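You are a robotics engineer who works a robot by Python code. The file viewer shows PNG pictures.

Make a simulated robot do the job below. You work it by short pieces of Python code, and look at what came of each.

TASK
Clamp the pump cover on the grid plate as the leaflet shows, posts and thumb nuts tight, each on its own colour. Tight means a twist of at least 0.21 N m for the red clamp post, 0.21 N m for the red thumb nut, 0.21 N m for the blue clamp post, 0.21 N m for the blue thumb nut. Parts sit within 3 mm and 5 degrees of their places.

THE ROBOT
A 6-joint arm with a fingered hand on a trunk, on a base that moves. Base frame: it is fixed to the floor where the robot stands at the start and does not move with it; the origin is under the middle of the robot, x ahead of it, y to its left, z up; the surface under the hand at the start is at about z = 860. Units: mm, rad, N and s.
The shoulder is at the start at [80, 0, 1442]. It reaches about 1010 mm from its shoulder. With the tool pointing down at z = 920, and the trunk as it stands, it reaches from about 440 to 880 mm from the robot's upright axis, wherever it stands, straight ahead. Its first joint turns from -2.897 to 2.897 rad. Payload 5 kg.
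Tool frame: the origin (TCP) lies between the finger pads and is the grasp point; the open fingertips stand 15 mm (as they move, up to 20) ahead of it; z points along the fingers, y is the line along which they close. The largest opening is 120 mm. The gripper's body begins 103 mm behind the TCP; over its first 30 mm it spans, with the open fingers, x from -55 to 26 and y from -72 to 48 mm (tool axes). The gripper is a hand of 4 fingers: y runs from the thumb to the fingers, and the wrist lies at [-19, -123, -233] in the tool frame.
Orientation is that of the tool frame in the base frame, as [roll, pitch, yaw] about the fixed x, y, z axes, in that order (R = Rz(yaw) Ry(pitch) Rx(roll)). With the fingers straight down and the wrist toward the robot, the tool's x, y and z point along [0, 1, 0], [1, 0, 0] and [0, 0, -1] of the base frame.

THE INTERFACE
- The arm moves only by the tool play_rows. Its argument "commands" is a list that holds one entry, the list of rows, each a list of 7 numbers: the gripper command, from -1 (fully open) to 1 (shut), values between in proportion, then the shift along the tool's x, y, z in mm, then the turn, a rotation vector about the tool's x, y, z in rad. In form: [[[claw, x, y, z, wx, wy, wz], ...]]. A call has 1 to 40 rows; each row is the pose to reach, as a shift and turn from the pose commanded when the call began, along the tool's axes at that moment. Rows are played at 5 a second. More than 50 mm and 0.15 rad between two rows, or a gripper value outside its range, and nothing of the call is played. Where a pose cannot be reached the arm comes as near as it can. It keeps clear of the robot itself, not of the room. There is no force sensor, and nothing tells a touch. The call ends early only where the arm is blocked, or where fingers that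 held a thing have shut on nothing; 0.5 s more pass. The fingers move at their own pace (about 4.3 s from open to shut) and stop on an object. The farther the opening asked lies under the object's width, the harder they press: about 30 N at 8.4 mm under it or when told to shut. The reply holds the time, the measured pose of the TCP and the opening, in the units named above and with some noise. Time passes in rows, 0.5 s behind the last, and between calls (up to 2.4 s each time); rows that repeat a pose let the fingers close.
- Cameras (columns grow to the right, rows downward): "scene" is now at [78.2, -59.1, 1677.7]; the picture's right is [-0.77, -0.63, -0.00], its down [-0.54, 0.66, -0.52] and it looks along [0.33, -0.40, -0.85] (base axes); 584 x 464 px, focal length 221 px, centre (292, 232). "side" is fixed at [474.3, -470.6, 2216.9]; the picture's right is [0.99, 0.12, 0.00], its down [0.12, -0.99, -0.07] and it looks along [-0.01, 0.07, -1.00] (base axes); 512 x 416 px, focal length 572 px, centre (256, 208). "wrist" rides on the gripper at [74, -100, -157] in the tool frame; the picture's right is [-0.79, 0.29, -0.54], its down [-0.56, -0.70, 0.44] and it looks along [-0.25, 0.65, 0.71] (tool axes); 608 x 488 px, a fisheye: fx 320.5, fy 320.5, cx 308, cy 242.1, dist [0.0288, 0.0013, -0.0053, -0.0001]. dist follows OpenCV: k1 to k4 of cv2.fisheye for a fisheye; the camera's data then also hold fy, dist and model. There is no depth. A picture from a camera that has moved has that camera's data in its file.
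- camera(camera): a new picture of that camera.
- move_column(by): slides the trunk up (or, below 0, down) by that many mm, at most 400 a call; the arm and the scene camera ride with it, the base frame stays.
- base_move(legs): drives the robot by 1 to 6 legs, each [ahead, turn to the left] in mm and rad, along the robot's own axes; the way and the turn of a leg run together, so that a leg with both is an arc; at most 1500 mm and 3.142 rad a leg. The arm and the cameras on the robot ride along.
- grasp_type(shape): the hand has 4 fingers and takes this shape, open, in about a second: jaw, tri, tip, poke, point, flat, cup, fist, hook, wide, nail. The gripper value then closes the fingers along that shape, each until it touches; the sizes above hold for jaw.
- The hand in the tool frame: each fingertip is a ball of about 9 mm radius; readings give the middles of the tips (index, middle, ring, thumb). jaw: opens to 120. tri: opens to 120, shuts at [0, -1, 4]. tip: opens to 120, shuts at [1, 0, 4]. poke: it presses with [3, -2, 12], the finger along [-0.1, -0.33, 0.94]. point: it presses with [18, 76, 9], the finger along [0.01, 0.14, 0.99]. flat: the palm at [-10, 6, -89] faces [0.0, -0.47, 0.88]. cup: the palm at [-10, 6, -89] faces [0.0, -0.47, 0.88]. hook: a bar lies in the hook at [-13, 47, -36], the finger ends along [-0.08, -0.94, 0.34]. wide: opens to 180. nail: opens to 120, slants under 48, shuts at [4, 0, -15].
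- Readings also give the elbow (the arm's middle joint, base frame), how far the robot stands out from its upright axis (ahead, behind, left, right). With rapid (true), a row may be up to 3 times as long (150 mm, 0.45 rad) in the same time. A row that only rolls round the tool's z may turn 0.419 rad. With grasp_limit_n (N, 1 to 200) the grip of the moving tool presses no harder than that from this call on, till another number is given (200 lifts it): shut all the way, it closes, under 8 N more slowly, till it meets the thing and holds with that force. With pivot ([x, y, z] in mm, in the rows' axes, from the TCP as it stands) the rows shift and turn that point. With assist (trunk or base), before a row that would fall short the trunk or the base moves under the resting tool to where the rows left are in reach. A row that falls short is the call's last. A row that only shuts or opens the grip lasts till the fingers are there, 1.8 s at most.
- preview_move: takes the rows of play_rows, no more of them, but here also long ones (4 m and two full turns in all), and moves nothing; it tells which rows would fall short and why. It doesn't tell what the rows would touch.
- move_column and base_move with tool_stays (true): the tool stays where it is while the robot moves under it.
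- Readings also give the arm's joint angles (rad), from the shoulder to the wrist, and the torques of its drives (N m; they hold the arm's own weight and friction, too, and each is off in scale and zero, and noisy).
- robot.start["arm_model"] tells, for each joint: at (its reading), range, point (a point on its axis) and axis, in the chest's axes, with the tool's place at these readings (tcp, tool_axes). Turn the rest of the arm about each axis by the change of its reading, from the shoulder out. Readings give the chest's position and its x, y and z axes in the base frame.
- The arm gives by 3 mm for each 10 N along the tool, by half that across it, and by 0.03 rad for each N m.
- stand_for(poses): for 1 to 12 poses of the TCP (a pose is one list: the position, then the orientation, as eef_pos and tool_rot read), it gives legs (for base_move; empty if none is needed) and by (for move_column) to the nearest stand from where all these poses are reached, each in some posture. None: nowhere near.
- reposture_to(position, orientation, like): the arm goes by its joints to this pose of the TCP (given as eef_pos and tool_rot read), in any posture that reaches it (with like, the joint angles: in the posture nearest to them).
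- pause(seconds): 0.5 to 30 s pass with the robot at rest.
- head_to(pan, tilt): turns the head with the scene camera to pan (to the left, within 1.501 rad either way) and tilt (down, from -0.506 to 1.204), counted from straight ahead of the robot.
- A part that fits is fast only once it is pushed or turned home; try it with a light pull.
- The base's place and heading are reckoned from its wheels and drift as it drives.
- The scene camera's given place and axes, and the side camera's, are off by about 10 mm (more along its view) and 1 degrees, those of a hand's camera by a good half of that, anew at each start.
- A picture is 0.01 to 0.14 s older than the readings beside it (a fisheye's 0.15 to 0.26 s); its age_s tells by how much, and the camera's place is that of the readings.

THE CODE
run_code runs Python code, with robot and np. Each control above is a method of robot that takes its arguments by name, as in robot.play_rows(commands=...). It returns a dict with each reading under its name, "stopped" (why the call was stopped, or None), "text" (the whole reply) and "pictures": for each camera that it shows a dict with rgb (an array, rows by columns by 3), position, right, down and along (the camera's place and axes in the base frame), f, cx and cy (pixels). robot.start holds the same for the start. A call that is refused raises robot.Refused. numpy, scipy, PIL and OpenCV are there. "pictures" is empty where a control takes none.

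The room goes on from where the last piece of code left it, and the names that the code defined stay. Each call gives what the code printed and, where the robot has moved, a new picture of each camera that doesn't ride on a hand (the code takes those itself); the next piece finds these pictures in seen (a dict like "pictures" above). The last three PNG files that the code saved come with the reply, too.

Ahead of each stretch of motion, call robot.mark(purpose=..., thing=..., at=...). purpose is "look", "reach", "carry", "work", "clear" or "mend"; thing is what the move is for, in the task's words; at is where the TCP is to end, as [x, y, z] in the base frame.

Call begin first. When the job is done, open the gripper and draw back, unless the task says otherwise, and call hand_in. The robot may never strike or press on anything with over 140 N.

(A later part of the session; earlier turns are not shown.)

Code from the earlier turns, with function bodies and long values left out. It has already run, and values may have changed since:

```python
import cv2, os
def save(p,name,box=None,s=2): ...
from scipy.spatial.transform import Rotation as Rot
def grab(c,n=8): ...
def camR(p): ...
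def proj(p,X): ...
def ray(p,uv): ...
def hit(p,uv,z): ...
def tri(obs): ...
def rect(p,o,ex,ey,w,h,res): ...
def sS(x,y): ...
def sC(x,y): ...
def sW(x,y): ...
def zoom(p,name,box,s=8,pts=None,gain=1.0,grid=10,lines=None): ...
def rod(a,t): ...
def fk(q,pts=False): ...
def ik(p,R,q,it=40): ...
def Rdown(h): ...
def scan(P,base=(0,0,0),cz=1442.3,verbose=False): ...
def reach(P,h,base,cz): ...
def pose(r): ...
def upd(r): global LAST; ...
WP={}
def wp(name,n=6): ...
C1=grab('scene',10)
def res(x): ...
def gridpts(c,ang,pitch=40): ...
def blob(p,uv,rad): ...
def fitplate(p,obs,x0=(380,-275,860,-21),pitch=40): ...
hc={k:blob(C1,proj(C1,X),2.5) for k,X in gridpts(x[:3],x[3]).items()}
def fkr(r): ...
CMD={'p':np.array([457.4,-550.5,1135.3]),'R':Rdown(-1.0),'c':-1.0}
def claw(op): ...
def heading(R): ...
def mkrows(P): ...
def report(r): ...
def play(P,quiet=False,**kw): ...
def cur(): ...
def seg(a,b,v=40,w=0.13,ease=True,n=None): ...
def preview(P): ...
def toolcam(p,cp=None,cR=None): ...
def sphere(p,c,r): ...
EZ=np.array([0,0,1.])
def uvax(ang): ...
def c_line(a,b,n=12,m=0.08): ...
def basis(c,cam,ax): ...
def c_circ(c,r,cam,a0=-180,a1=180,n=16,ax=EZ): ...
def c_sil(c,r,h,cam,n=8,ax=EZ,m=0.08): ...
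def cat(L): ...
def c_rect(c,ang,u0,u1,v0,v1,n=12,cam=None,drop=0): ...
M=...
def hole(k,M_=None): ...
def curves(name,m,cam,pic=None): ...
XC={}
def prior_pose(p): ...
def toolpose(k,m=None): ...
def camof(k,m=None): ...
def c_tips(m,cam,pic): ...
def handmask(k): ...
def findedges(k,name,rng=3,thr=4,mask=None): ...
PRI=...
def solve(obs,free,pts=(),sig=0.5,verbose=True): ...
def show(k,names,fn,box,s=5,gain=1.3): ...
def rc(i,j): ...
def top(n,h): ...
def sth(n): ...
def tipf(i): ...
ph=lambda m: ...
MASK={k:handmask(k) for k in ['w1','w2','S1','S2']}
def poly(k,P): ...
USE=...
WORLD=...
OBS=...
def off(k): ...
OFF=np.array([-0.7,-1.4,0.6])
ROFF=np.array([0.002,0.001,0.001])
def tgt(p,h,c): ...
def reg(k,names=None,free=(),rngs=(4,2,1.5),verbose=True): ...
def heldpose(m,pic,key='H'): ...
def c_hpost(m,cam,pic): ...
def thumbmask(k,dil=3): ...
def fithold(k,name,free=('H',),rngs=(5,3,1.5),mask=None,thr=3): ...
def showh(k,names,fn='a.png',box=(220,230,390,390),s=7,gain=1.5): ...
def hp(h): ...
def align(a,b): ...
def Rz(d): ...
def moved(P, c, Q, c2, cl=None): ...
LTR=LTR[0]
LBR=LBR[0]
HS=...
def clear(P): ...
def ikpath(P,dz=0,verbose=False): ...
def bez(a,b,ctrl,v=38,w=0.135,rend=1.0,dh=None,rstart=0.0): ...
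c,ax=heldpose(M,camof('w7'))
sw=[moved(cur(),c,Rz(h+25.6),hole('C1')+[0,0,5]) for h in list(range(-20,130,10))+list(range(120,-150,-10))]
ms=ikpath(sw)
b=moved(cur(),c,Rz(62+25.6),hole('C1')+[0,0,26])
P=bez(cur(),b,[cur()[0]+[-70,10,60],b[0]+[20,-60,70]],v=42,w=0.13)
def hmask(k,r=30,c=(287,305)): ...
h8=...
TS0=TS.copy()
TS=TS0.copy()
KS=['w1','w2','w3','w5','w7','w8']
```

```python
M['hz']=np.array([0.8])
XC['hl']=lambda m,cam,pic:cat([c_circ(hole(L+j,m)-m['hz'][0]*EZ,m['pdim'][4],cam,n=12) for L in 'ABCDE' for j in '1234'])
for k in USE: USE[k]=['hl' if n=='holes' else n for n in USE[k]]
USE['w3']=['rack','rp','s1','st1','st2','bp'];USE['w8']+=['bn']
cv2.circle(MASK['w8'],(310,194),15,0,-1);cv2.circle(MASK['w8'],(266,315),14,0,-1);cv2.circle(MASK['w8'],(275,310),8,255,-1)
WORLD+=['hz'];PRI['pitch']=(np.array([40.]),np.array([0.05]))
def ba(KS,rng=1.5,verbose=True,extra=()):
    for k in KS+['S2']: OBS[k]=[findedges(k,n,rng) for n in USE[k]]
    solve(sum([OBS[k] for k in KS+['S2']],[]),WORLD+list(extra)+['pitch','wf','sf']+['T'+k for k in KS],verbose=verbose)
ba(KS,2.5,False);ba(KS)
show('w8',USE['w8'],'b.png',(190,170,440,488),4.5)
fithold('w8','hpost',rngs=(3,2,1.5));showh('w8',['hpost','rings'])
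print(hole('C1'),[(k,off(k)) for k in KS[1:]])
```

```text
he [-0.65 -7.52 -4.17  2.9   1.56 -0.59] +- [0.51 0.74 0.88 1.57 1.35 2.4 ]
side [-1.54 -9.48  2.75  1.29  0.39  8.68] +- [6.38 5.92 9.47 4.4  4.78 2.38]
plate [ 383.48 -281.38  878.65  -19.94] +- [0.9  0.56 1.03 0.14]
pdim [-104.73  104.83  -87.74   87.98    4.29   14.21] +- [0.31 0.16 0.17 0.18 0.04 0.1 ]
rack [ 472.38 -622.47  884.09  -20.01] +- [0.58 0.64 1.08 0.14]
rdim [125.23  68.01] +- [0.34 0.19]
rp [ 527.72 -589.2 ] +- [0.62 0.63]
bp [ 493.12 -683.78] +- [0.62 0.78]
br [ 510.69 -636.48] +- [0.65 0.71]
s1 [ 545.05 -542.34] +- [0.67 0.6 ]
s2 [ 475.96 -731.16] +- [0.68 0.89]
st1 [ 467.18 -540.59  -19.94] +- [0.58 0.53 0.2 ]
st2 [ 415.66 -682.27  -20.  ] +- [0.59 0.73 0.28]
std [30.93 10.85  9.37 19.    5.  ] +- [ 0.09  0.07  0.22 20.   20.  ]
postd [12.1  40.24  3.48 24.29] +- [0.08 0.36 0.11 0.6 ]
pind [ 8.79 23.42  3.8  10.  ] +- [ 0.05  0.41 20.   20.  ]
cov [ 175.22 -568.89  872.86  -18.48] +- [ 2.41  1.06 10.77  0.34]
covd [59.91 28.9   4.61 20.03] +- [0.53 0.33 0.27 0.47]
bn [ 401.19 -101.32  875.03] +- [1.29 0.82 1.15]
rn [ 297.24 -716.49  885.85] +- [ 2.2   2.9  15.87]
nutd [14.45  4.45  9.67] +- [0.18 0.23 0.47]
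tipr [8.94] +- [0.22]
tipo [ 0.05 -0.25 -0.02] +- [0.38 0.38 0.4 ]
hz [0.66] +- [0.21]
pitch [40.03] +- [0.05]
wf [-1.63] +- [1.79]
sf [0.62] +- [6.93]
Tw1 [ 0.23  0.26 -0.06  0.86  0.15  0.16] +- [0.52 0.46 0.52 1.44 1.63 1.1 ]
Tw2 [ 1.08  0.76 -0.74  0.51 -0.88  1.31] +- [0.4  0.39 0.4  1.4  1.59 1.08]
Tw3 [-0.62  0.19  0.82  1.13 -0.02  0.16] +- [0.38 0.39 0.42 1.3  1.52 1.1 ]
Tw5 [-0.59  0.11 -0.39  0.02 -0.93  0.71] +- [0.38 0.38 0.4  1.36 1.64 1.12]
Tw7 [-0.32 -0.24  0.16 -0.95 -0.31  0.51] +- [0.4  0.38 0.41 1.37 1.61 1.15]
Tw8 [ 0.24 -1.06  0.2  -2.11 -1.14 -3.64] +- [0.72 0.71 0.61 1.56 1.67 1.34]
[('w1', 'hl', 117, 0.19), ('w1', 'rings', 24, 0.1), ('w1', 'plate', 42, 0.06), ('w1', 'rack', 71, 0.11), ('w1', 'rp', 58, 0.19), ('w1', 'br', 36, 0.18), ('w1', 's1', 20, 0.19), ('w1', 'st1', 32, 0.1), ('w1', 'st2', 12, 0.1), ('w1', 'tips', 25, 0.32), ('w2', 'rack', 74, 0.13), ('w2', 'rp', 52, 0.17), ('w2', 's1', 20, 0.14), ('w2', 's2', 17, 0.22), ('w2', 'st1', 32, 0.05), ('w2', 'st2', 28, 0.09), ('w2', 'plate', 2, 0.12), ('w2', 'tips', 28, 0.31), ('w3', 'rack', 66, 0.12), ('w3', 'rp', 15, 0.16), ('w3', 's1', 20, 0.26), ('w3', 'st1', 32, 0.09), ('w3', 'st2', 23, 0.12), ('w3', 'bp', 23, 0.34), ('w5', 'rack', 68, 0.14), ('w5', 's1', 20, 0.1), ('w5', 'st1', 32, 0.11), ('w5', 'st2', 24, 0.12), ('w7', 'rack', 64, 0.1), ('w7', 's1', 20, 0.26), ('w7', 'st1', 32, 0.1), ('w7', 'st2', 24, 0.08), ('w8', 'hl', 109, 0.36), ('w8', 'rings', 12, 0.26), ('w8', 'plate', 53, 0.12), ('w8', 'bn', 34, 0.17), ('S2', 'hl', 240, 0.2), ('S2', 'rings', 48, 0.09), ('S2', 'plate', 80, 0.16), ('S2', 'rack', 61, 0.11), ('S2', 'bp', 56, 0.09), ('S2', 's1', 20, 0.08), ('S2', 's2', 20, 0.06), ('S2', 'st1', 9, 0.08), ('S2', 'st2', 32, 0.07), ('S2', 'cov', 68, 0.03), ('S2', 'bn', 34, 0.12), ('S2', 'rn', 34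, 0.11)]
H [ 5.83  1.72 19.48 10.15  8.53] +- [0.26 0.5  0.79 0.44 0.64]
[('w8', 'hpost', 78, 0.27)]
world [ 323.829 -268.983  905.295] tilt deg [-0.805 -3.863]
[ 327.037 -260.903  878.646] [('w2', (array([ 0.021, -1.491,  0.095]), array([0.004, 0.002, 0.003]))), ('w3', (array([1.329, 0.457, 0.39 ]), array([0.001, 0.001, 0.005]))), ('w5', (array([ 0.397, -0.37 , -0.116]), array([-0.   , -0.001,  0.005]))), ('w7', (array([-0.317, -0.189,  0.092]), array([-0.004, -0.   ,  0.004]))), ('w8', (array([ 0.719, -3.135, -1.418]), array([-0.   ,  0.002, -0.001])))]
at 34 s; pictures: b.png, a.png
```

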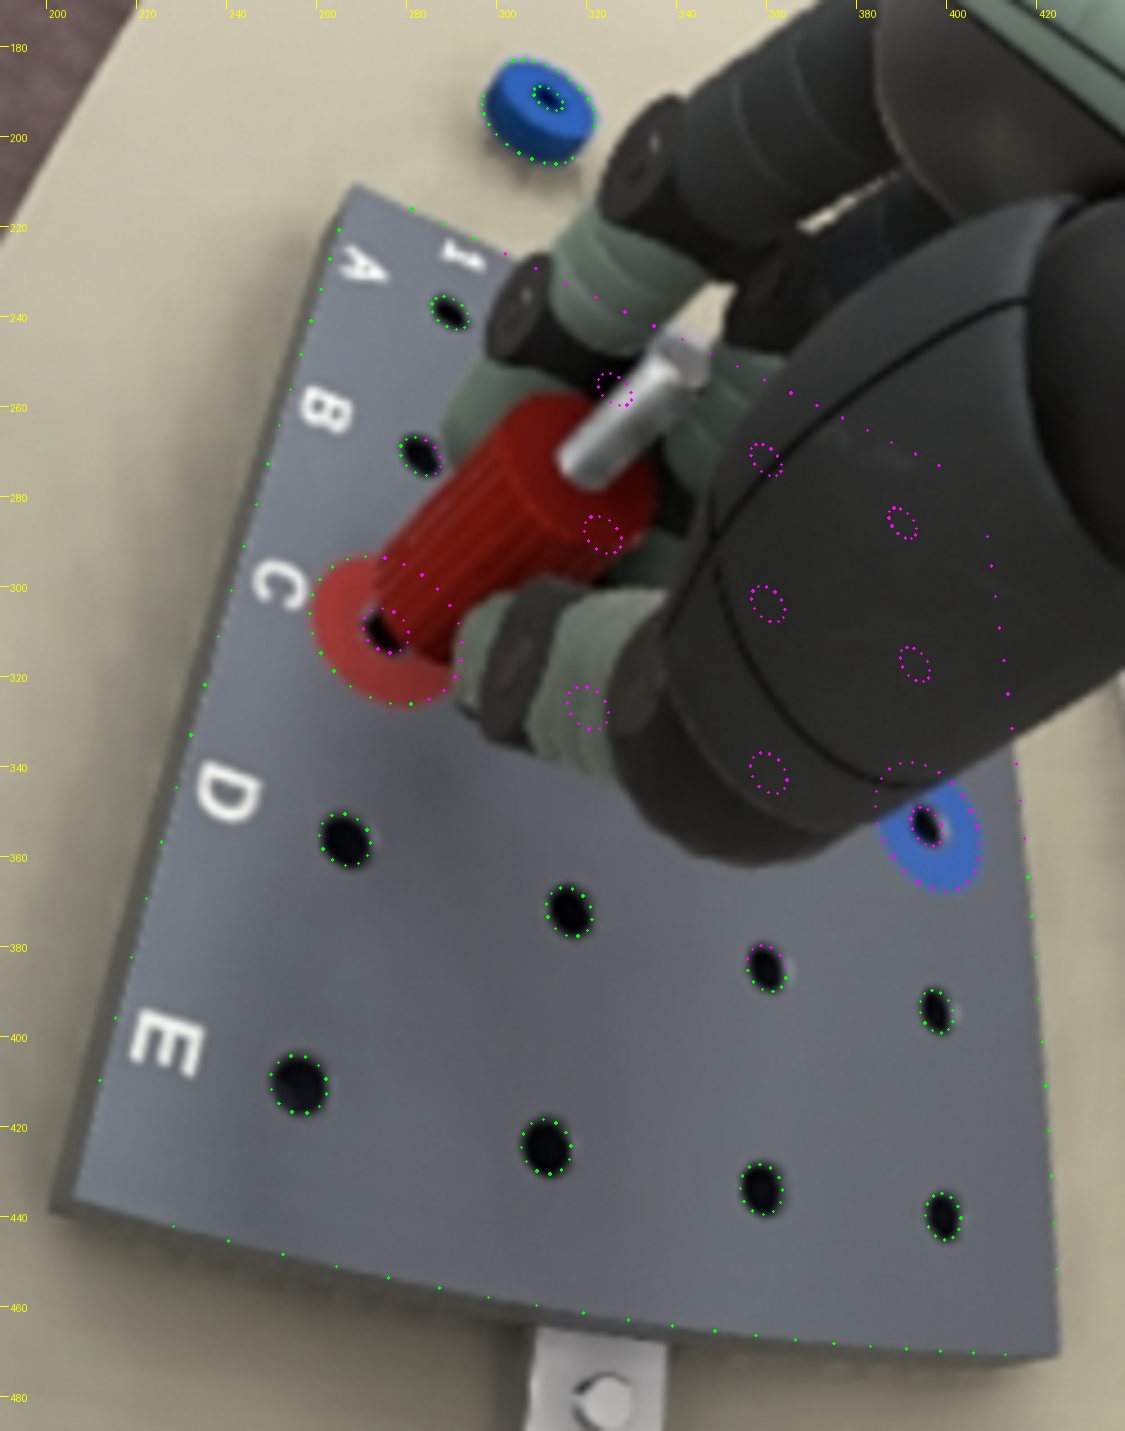

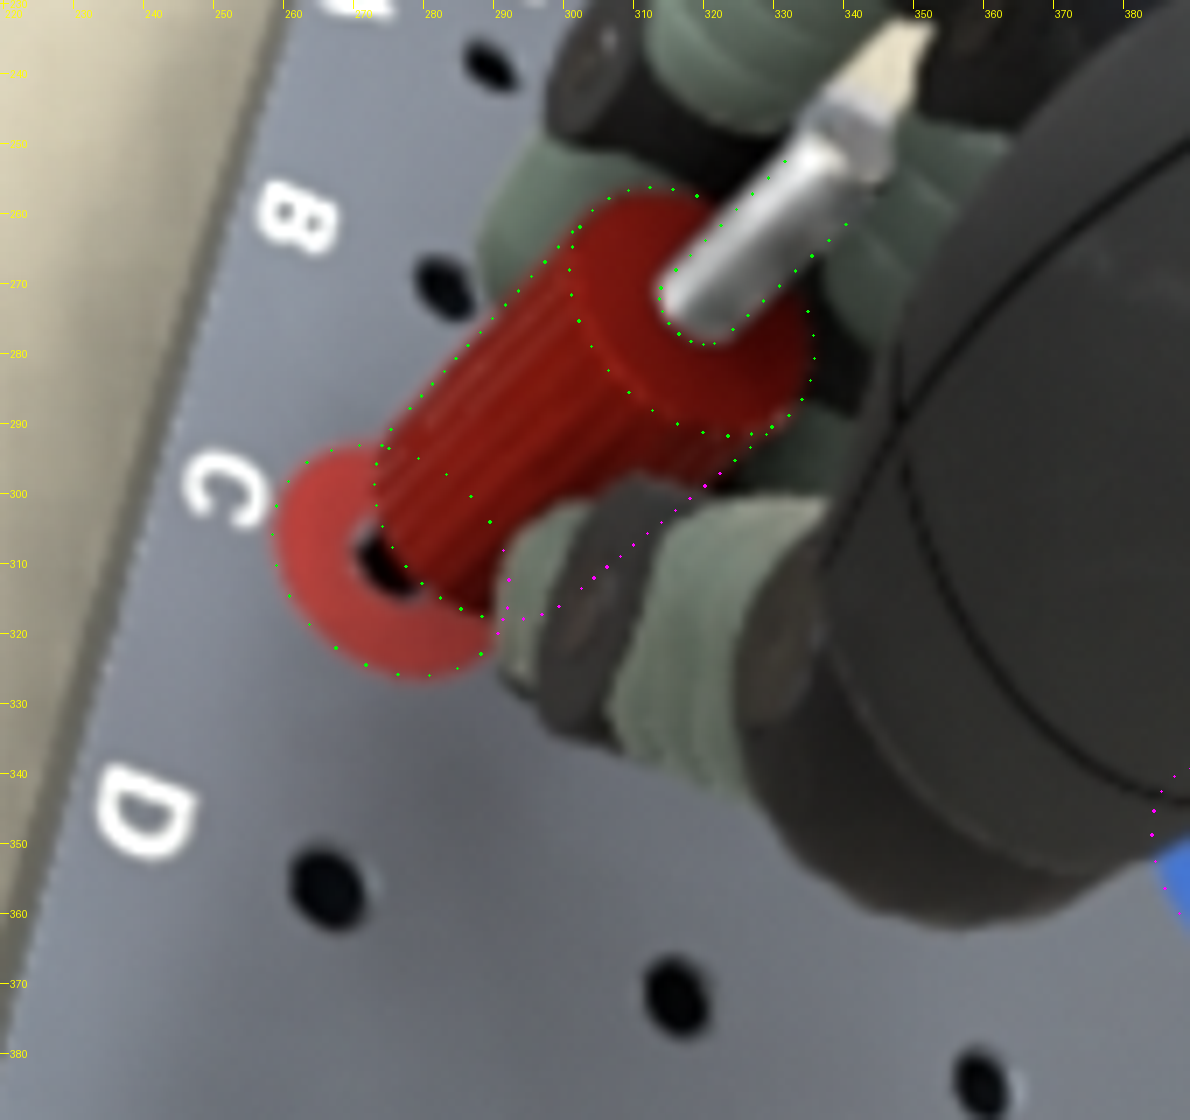

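```python
CP={}
_camof=camof
def camof(k,m=None):
    m=m or M
    if k in CP:
        q=dict(CP[k]);d=m.get('K'+k,np.zeros(6));q['position']=CP[k]['position']+d[:3];q['right'],q['down'],q['along']=(Rot.from_rotvec(d[3:]/1000).as_matrix()@camR(CP[k])).T;return q
    return _camof(k,m)
def scenepic(k,n=10):
    CP[k]=grab('scene',n);PRI['K'+k]=(np.zeros(6),np.array([15,15,20,25,25,25.]));MASK[k]=np.zeros((464,584),np.uint8)
CP['c1']=C1;PRI['Kc1']=(np.zeros(6),np.array([15,15,20,25,25,25.]));MASK['c1']=np.zeros((464,584),np.uint8)
solve([],['Kc1'],[('c1',(lambda m,q,k=k:hole(k,m)),v) for k,v in hc.items()]+[('c1',rc(-1,1),(260.5,226)),('c1',lambda m,q:m['bn'],(201,319))],verbose=False)
scenepic('c8');M['Kc8']=M['Kc1'].copy()
show('c8',['plate','hl','rack','bn','rn','cov','st1','st2'],'b.png',(190,200,360,335),8)
def c_hpost(m,cam,pic):
    c,ax=heldpose(m,pic if 'T' in pic else {'T':toolpose(CURK,m)});r,h,r2,h2=m['hpd']
    return cat([c_circ(c,r,cam,-85,85,16,ax),c_sil(c,r,h,cam,14,ax),c_circ(c+h*ax,r,cam,-150,150,26,ax),c_circ(c+h*ax,r2,cam,-80,80,8,ax),c_sil(c+h*ax,r2,h2*.85,cam,8,ax),c_circ(c+(h+h2)*ax,r2,cam,110,250,6,ax)])
XC['hpost']=c_hpost;M['hpd']=M['postd'].copy()
t,R=toolpose('w3');M['H']=np.r_[R.T@(np.r_[M['rp'],M['rack'][2]]-t),(R.T@EZ)[:2]*100];print(M['H'])
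PRI['H']=(M['H'].copy(),np.array([.3,.3,.1,.1,.1]))
fithold('w3','hpost',free=('H','hpd'),rngs=(2,1.5));showh('w3',['hpost'])
del PRI['H']
for k in ['w4','w5','w7','w8']:
    M['H']=WP[k]['H'].copy();fithold(k,'hpost',rngs=(3,2,1.5));h=M['H']
    print([np.linalg.norm(h[:2]+h[3:]/100*(h[2]-t[2])-t[:2]).round(1) for t in WP[k]['tips'][[0,1,3]]])
```

```text
[-1.163 -2.108 24.198 -0.047  0.046]
H [-1.28 -2.06 24.19 -0.07  0.04] +- [0.12 0.15 0.1  0.1  0.1 ]
hpd [12.12 40.91  4.01 23.77] +- [0.08 0.25 0.09 0.6 ]
[('w3', 'hpost', 71, 0.21)]
world [ 527.717 -589.323  884.1  ] tilt deg [-0.008 -0.011]
H [ 3.    0.45 25.38  1.69  5.41] +- [0.26 0.46 0.76 0.44 0.62]
[('w4', 'hpost', 75, 0.21)]
world [ 529.592 -590.025  881.908] tilt deg [ 3.175 -0.204]
[np.float64(17.0), np.float64(15.9), np.float64(22.0)]
H [ 3.36  3.34 23.99 11.82 12.43] +- [0.24 0.43 0.73 0.4  0.67]
[('w5', 'hpost', 81, 0.21)]
world [ 532.069 -590.479  915.805] tilt deg [9.08  3.259]
[np.float64(17.0), np.float64(20.3), np.float64(20.4)]
H [ 3.49  3.16 23.73 13.7  14.33] +- [0.24 0.44 0.71 0.39 0.72]
[('w7', 'hpost', 83, 0.27)]
world [ 528.174 -590.276  920.135] tilt deg [-0.161  1.349]
[np.float64(16.8), np.float64(20.5), np.float64(20.8)]
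H [ 4.85  3.34 23.12  8.68 12.76] +- [0.23 0.44 0.71 0.42 0.7 ]
[('w8', 'hpost', 84, 0.28)]
world [ 325.323 -267.325  901.855] tilt deg [ 1.05  -2.137]
[np.float64(17.7), np.float64(20.0), np.float64(19.4)]
at 34 s; pictures: b.png, a.png
```

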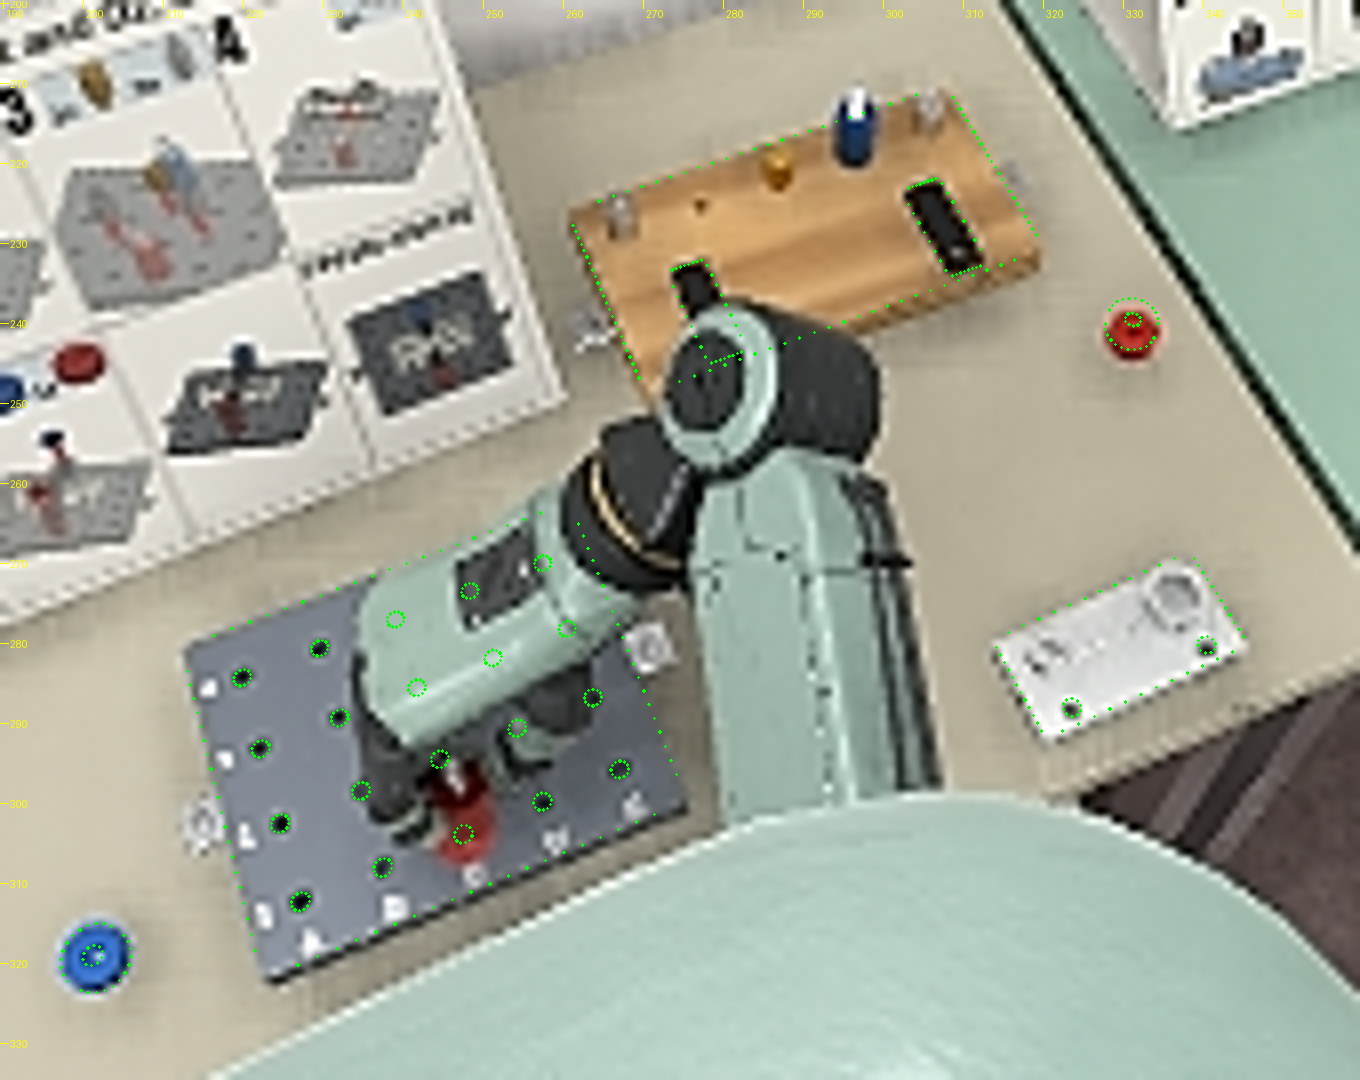

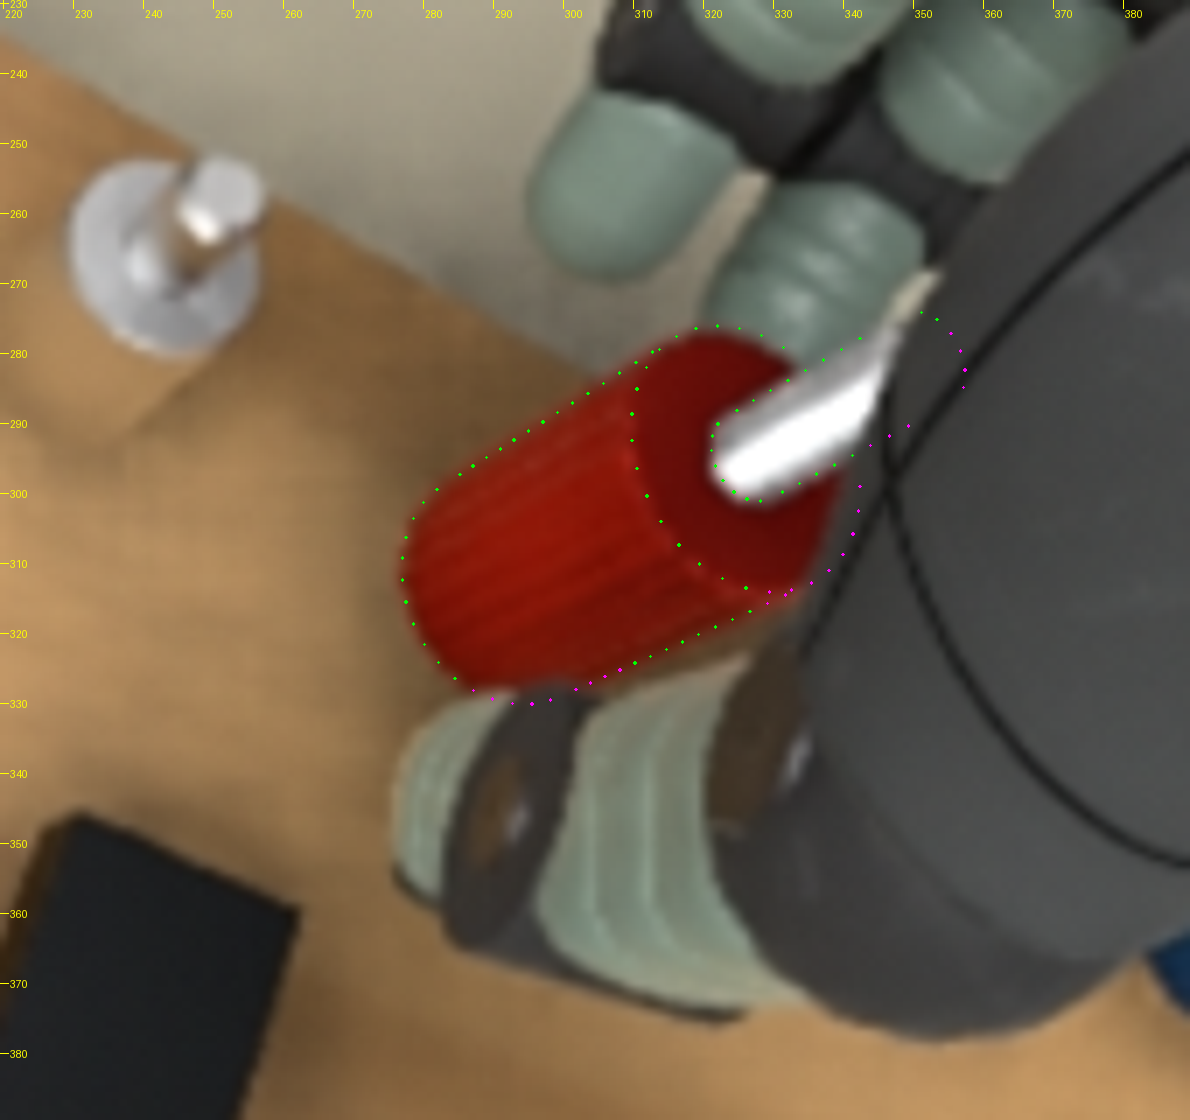

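```python
M['H']=np.array([4.1,-1.3,22.5,1.7,5.4]);PRI['H']=(M['H'].copy(),np.array([2,2,.1,5,5]));PRI['hpd']=(np.array([12,40,3.9,24.]),np.array([.2,.5,.2,.5]))
fithold('w4','hpost',free=('H','hpd'),rngs=(2,1.5));del PRI['H']
for k in ['w5','w7','w8']:
    M['H']=WP[k]['H'].copy();fithold(k,'hpost',rngs=(3,2,1.5));h=M['H']
    print([np.linalg.norm(h[:2]+h[3:]/100*(h[2]-t[2])-t[:2]).round(1) for t in WP[k]['tips'][[0,1,3]]])
poly('c8',[(231,272),(232,303),(240,309),(251,309),(252,298),(260,296),(262,283),(272,280),(275,305),(310,305),(300,235),(272,235),(258,255)])
for rng in (1.5,1): solve([findedges('c8',n,rng) for n in ['plate','hl','st2','bp']],['Kc8'],verbose=False)
CURK='w8';show('c8',['hpost','rings','hl'],'a.png',(228,280,265,315),28,1.3)
```

```text
H [ 4.04 -1.22 22.5   1.17  6.33] +- [0.17 0.21 0.1  0.52 1.  ]
hpd [12.01 39.74  4.02 23.65] +- [0.09 0.41 0.08 0.25]
[('w4', 'hpost', 76, 0.22)]
world [ 528.516 -588.369  884.782] tilt deg [ 3.524 -0.696]
H [ 4.13  1.95 21.86 11.37 14.1 ] +- [0.23 0.42 0.68 0.4  0.67]
[('w5', 'hpost', 80, 0.22)]
world [ 531.129 -589.193  917.928] tilt deg [9.811 2.625]
[np.float64(18.0), np.float64(20.3), np.float64(19.3)]
H [ 4.89  0.72 19.18 15.11 10.81] +- [0.23 0.45 0.68 0.37 0.68]
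[('w7', 'hpost', 81, 0.22)]
world [ 525.717 -588.154  924.385] tilt deg [-1.608  2.911]
[np.float64(19.8), np.float64(20.4), np.float64(17.6)]
H [ 5.6   1.95 21.04  8.19 14.55] +- [0.23 0.41 0.65 0.41 0.69]
[('w8', 'hpost', 83, 0.24)]
world [ 324.089 -268.593  903.774] tilt deg [ 1.764 -1.374]
[np.float64(18.8), np.float64(20.2), np.float64(18.4)]
at 34 s; pictures: a.png
```

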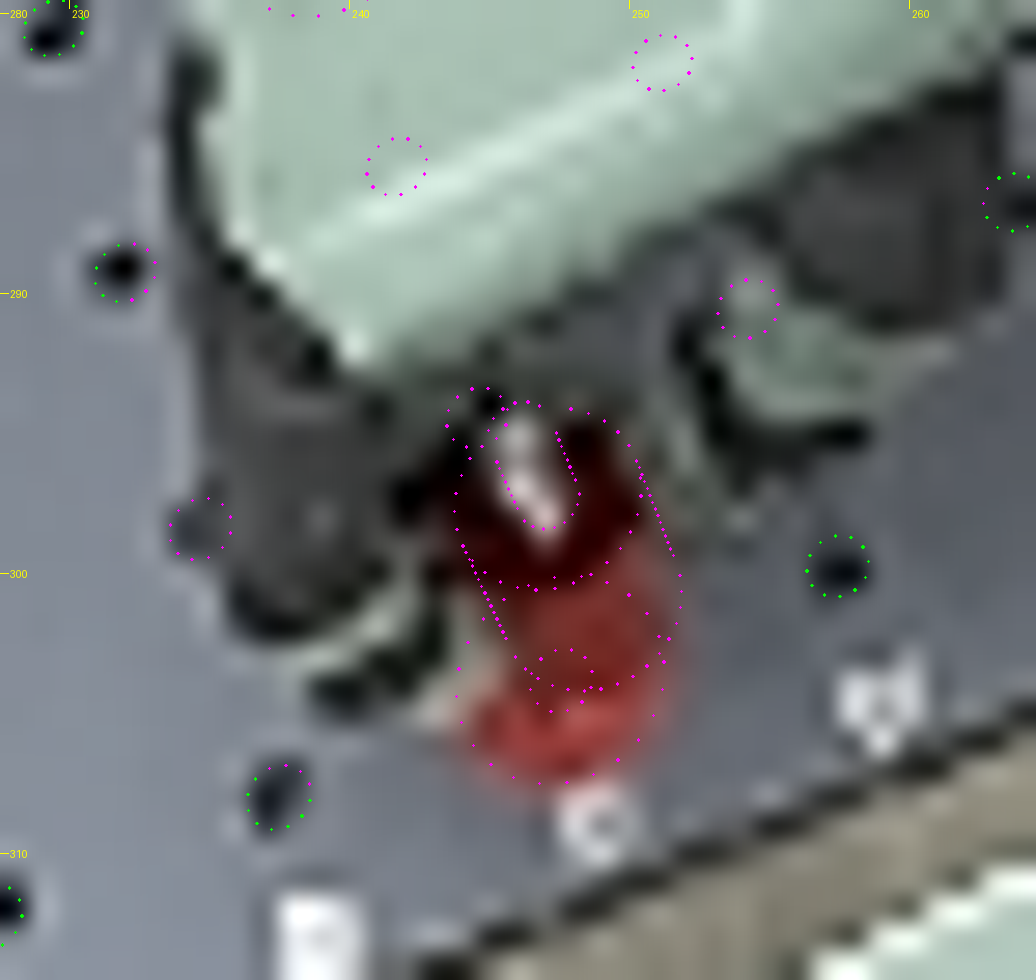

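```python
c=np.array([324.3,-268.3,903.4]);ax=np.array([np.radians(1.2),np.radians(-1.9),1]);ax/=np.linalg.norm(ax)
b=moved(cur(),c,align(ax,EZ),hole('C1')+[0,0,11])
play(seg(cur(),b,n=3))
def platepic(k,held=None,names=('hl','rings','plate'),r=22):
    wp(k);hmask(k,r)
    reg(k,list(names),rngs=(4,2,1.5),verbose=False);print('T',M['T'+k].round(1),'off',off(k)[0].round(1))
    if held:
        out=fithold(k,held,rngs=(4,3,2,1.5));showh(k,[held,'hl','rings']);return out
c,ax=platepic('w9','hpost');print(c-hole('C1'))
```

```text
t 34.8 stop None cmd [ 330.5 -265.5  911.4] h 62.3 | eef-cmd [ 0.4 -0.1 -1.7] [-2.  2.  4.] | fk-cmd [-0.9  0.6 -1.3] [0. 3. 4.]
   gap 10.1 tips [[13.9, 21.8, 4.4], [-12.9, 1.5, 2.8], [-33.4, -5.6, -77.3], [-1.0, -11.6, 0.8]] tq [1.0, 12.63, 0.81, 8.88, 1.23, -0.17, 0.21] q [-1.292, 0.068, 0.0, 1.634, 0.789, -1.801, -1.494] cz 1519.9
T [-0.5 -1.   0.9  1.9  3.1  0.5] off [-0.7 -1.  -0.7]
H [ 6.01  1.8  20.28  8.09 13.13] +- [0.23 0.41 0.7  0.42 0.72]
[('w9', 'hpost', 85, 0.28)]
world [ 324.83  -259.06   891.453] tilt deg [ 0.493 -0.302]
[-2.207  1.843 12.807]
at 35 s; pictures: scene, side, a.png
```

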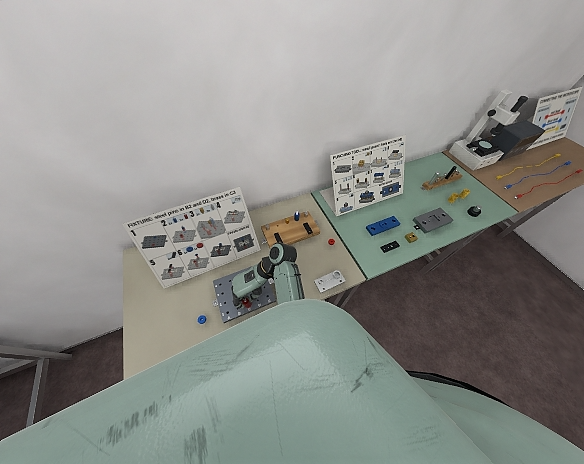

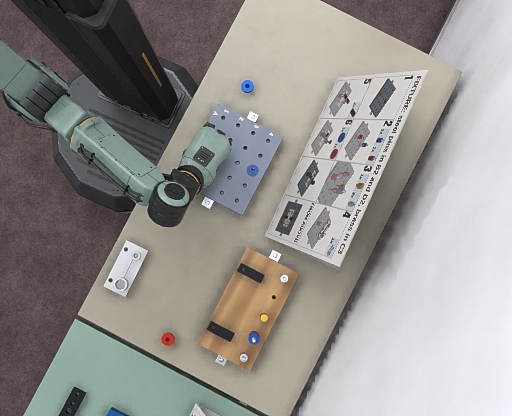

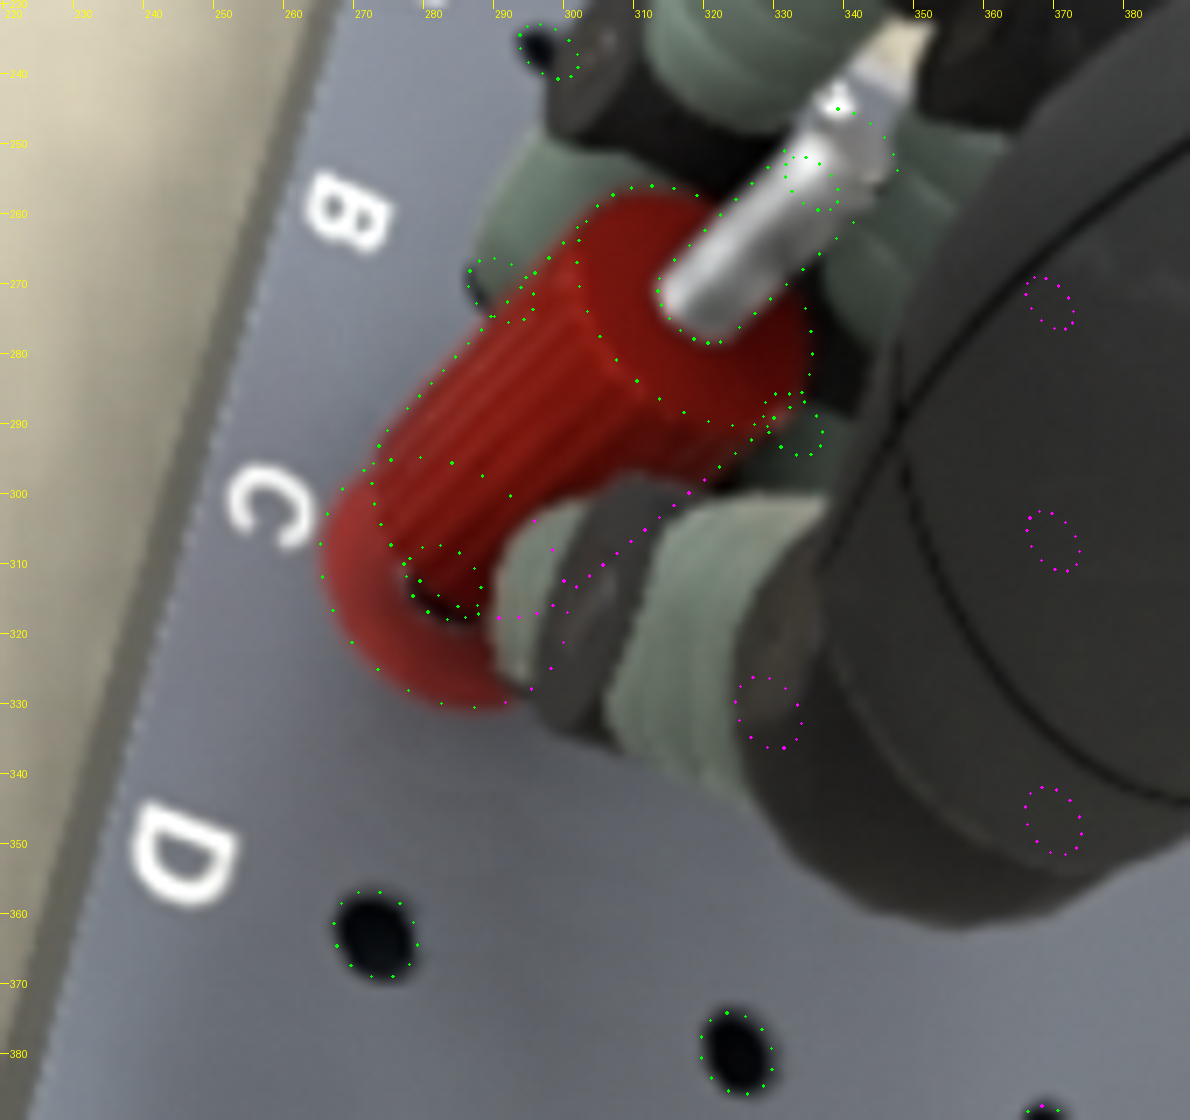

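```python
c,ax=platepic('w10','hpost');print(c-hole('C1'),WP['w10']['position']-WP['w9']['position'],WP['w10']['age_s'])
```

```text
T [-0.5 -1.   0.9  1.9  3.1  0.5] off [-0.7 -1.  -0.7]
H [ 5.9   1.97 20.62  7.96 13.38] +- [0.23 0.41 0.69 0.42 0.71]
[('w10', 'hpost', 83, 0.25)]
world [ 325.005 -258.902  891.11 ] tilt deg [ 0.617 -0.211]
[-2.032  2.001 12.464] [0. 0. 0.] 0.177
at 35 s; pictures: a.png
```

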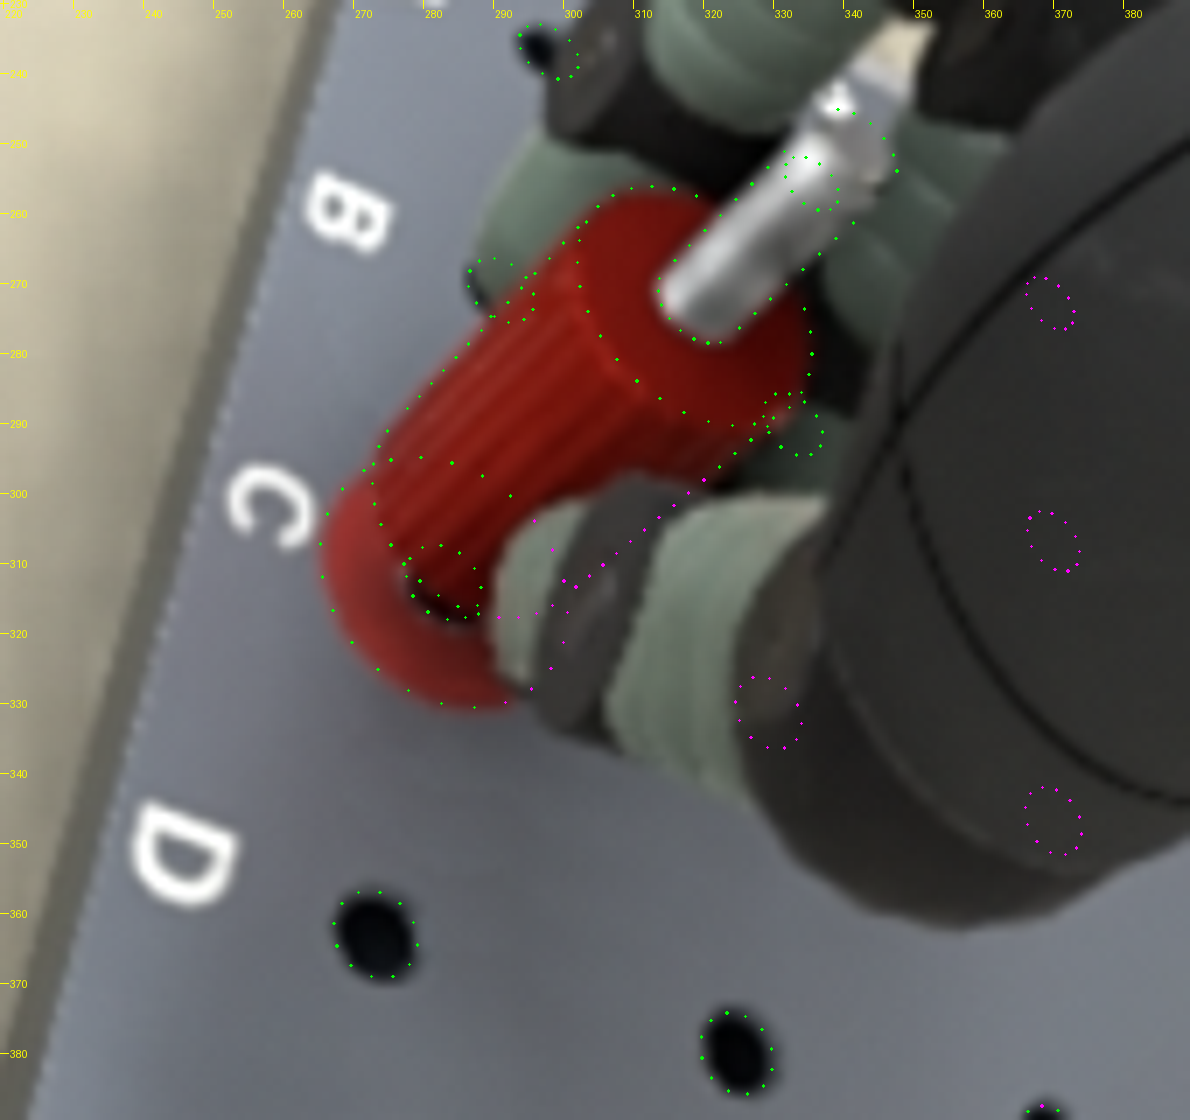

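```python
p,R,cl=cur();d=np.array([1.7,-1.9,0])
play([(p+d+[0,0,z],R,cl) for z in (-1.5,-4,-6,-7.5,-8)])
c,ax=platepic('w11','hpost');print(c-hole('C1'))
```

```text
t 36.3 stop None cmd [ 332.2 -267.4  903.4] h 62.3 | eef-cmd [-0.6 -0.4  5.6] [6. 0. 3.] | fk-cmd [-1.  -0.6  4.6] [ 6. -1.  4.]
   gap 11.6 tips [[9.0, 24.2, 4.4], [-12.0, -0.2, 1.7], [-33.4, -5.6, -77.3], [2.4, -11.6, 1.5]] tq [1.17, 8.71, 0.49, 5.44, -1.07, 0.77, -0.16] q [-1.286, 0.077, 0.0, 1.616, 0.794, -1.799, -1.503] cz 1518.9
T [-0.5  0.8  0.   1.4  1.6  1.8] off [-1.   0.3  5.6]
H [ 7.08  2.71 20.56  2.09 13.34] +- [0.21 0.41 0.61 0.45 0.67]
[('w11', 'hpost', 81, 0.21)]
world [ 325.746 -258.195  889.712] tilt deg [ 3.331 -2.055]
[-1.291  2.708 11.066]
at 36 s; pictures: scene, side, a.png
```

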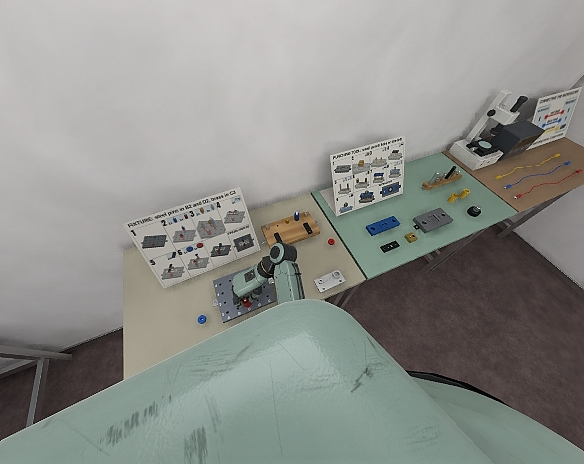

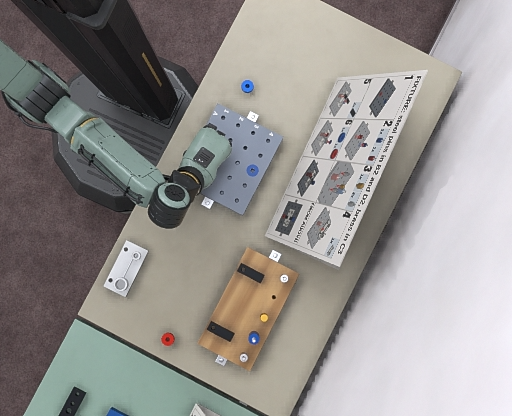

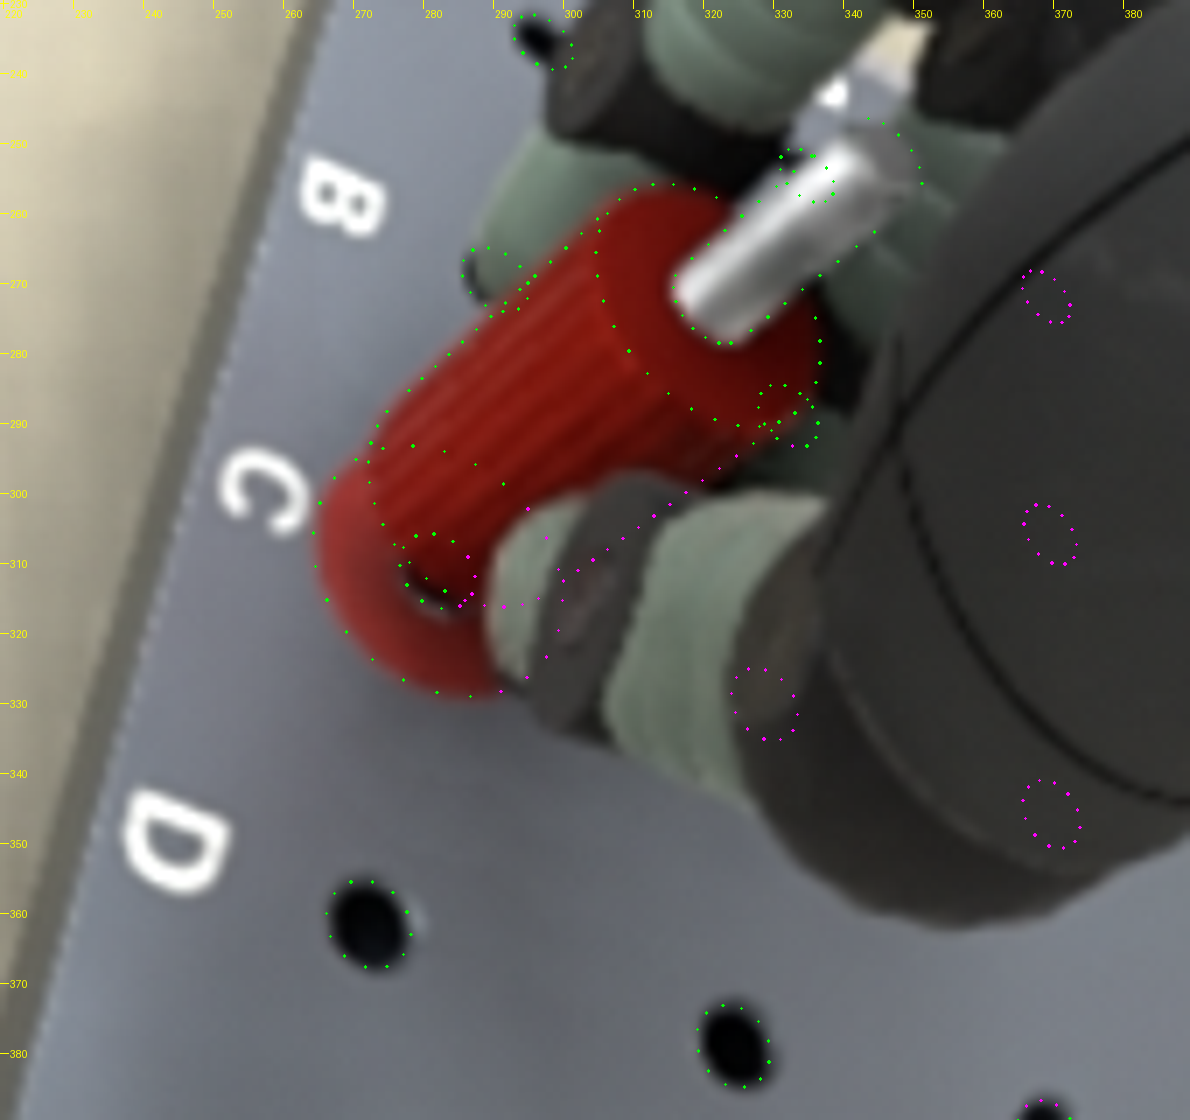

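```python
robot.mark(purpose='mend',thing='red clamp post',at=(hole('C1')+[0,0,32]).round(1).tolist())
def place(H,target,h_ref=None,offp=None,offr=None,L=0):
    # commanded pose that sets the held part upright with its reference point at target
    offp=OFF if offp is None else offp;offr=ROFF if offr is None else offr
    Ra=Rot.from_rotvec(offr).as_matrix()@CMD['R']
    if h_ref is not None: Ra=Rz(h_ref-heading(Ra))@Ra
    a=np.array([H[3]/100,H[4]/100,-1]);a/=np.linalg.norm(a);Ra=align(Ra@a,EZ)@Ra
    return (np.asarray(target)-Ra@H[:3]-offp,Rot.from_rotvec(-offr).as_matrix()@Ra,CMD['c'])
OFF=np.array([-0.8,-0.8,-0.7]);ROFF=np.array([0.000,0.003,0.004])
b=place(M['H'],hole('C1')+[0,0,13.5]);p,R,cl=cur();print(b[0]-p)
play([(p+[0,0,6],R,cl),(p+[0,0,9.5],R,cl)]+seg((p+[0,0,9.5],R,cl),b,n=3))
c,ax=platepic('w12','hpost');print(c-hole('C1'),c-10*ax-hole('C1'))
```

```text
[-0.076 -0.875  9.345]
t 37.7 stop None cmd [ 332.1 -268.3  912.7] h 62.8 | eef-cmd [-0.1  0.9 -1.3] [2. 5. 3.] | fk-cmd [-0.9  1.3 -1.9] [2. 2. 4.]
   gap 5.7 tips [[13.1, 23.7, 6.7], [-12.4, -4.3, -1.0], [-33.4, -5.6, -77.3], [1.2, -10.9, 2.1]] tq [0.51, 13.2, 0.7, 9.78, 1.44, -0.2, 0.24] q [-1.283, 0.04, 0.0, 1.676, 0.791, -1.77, -1.536] cz 1519.3
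T [-0.9 -0.8  0.5  1.   0.9  0.3] off [-1.  -0.  -1.2]
H [11.27 -5.05  7.26  7.98  4.65] +- [0.3  0.6  1.04 0.67 0.92]
[('w12', 'hpost', 55, 0.67)]
world [ 319.018 -266.748  903.865] tilt deg [-5.131 -3.024]
[-8.019 -5.844 25.219] [-7.124 -5.317 15.273]
at 38 s; pictures: scene, side, a.png
```

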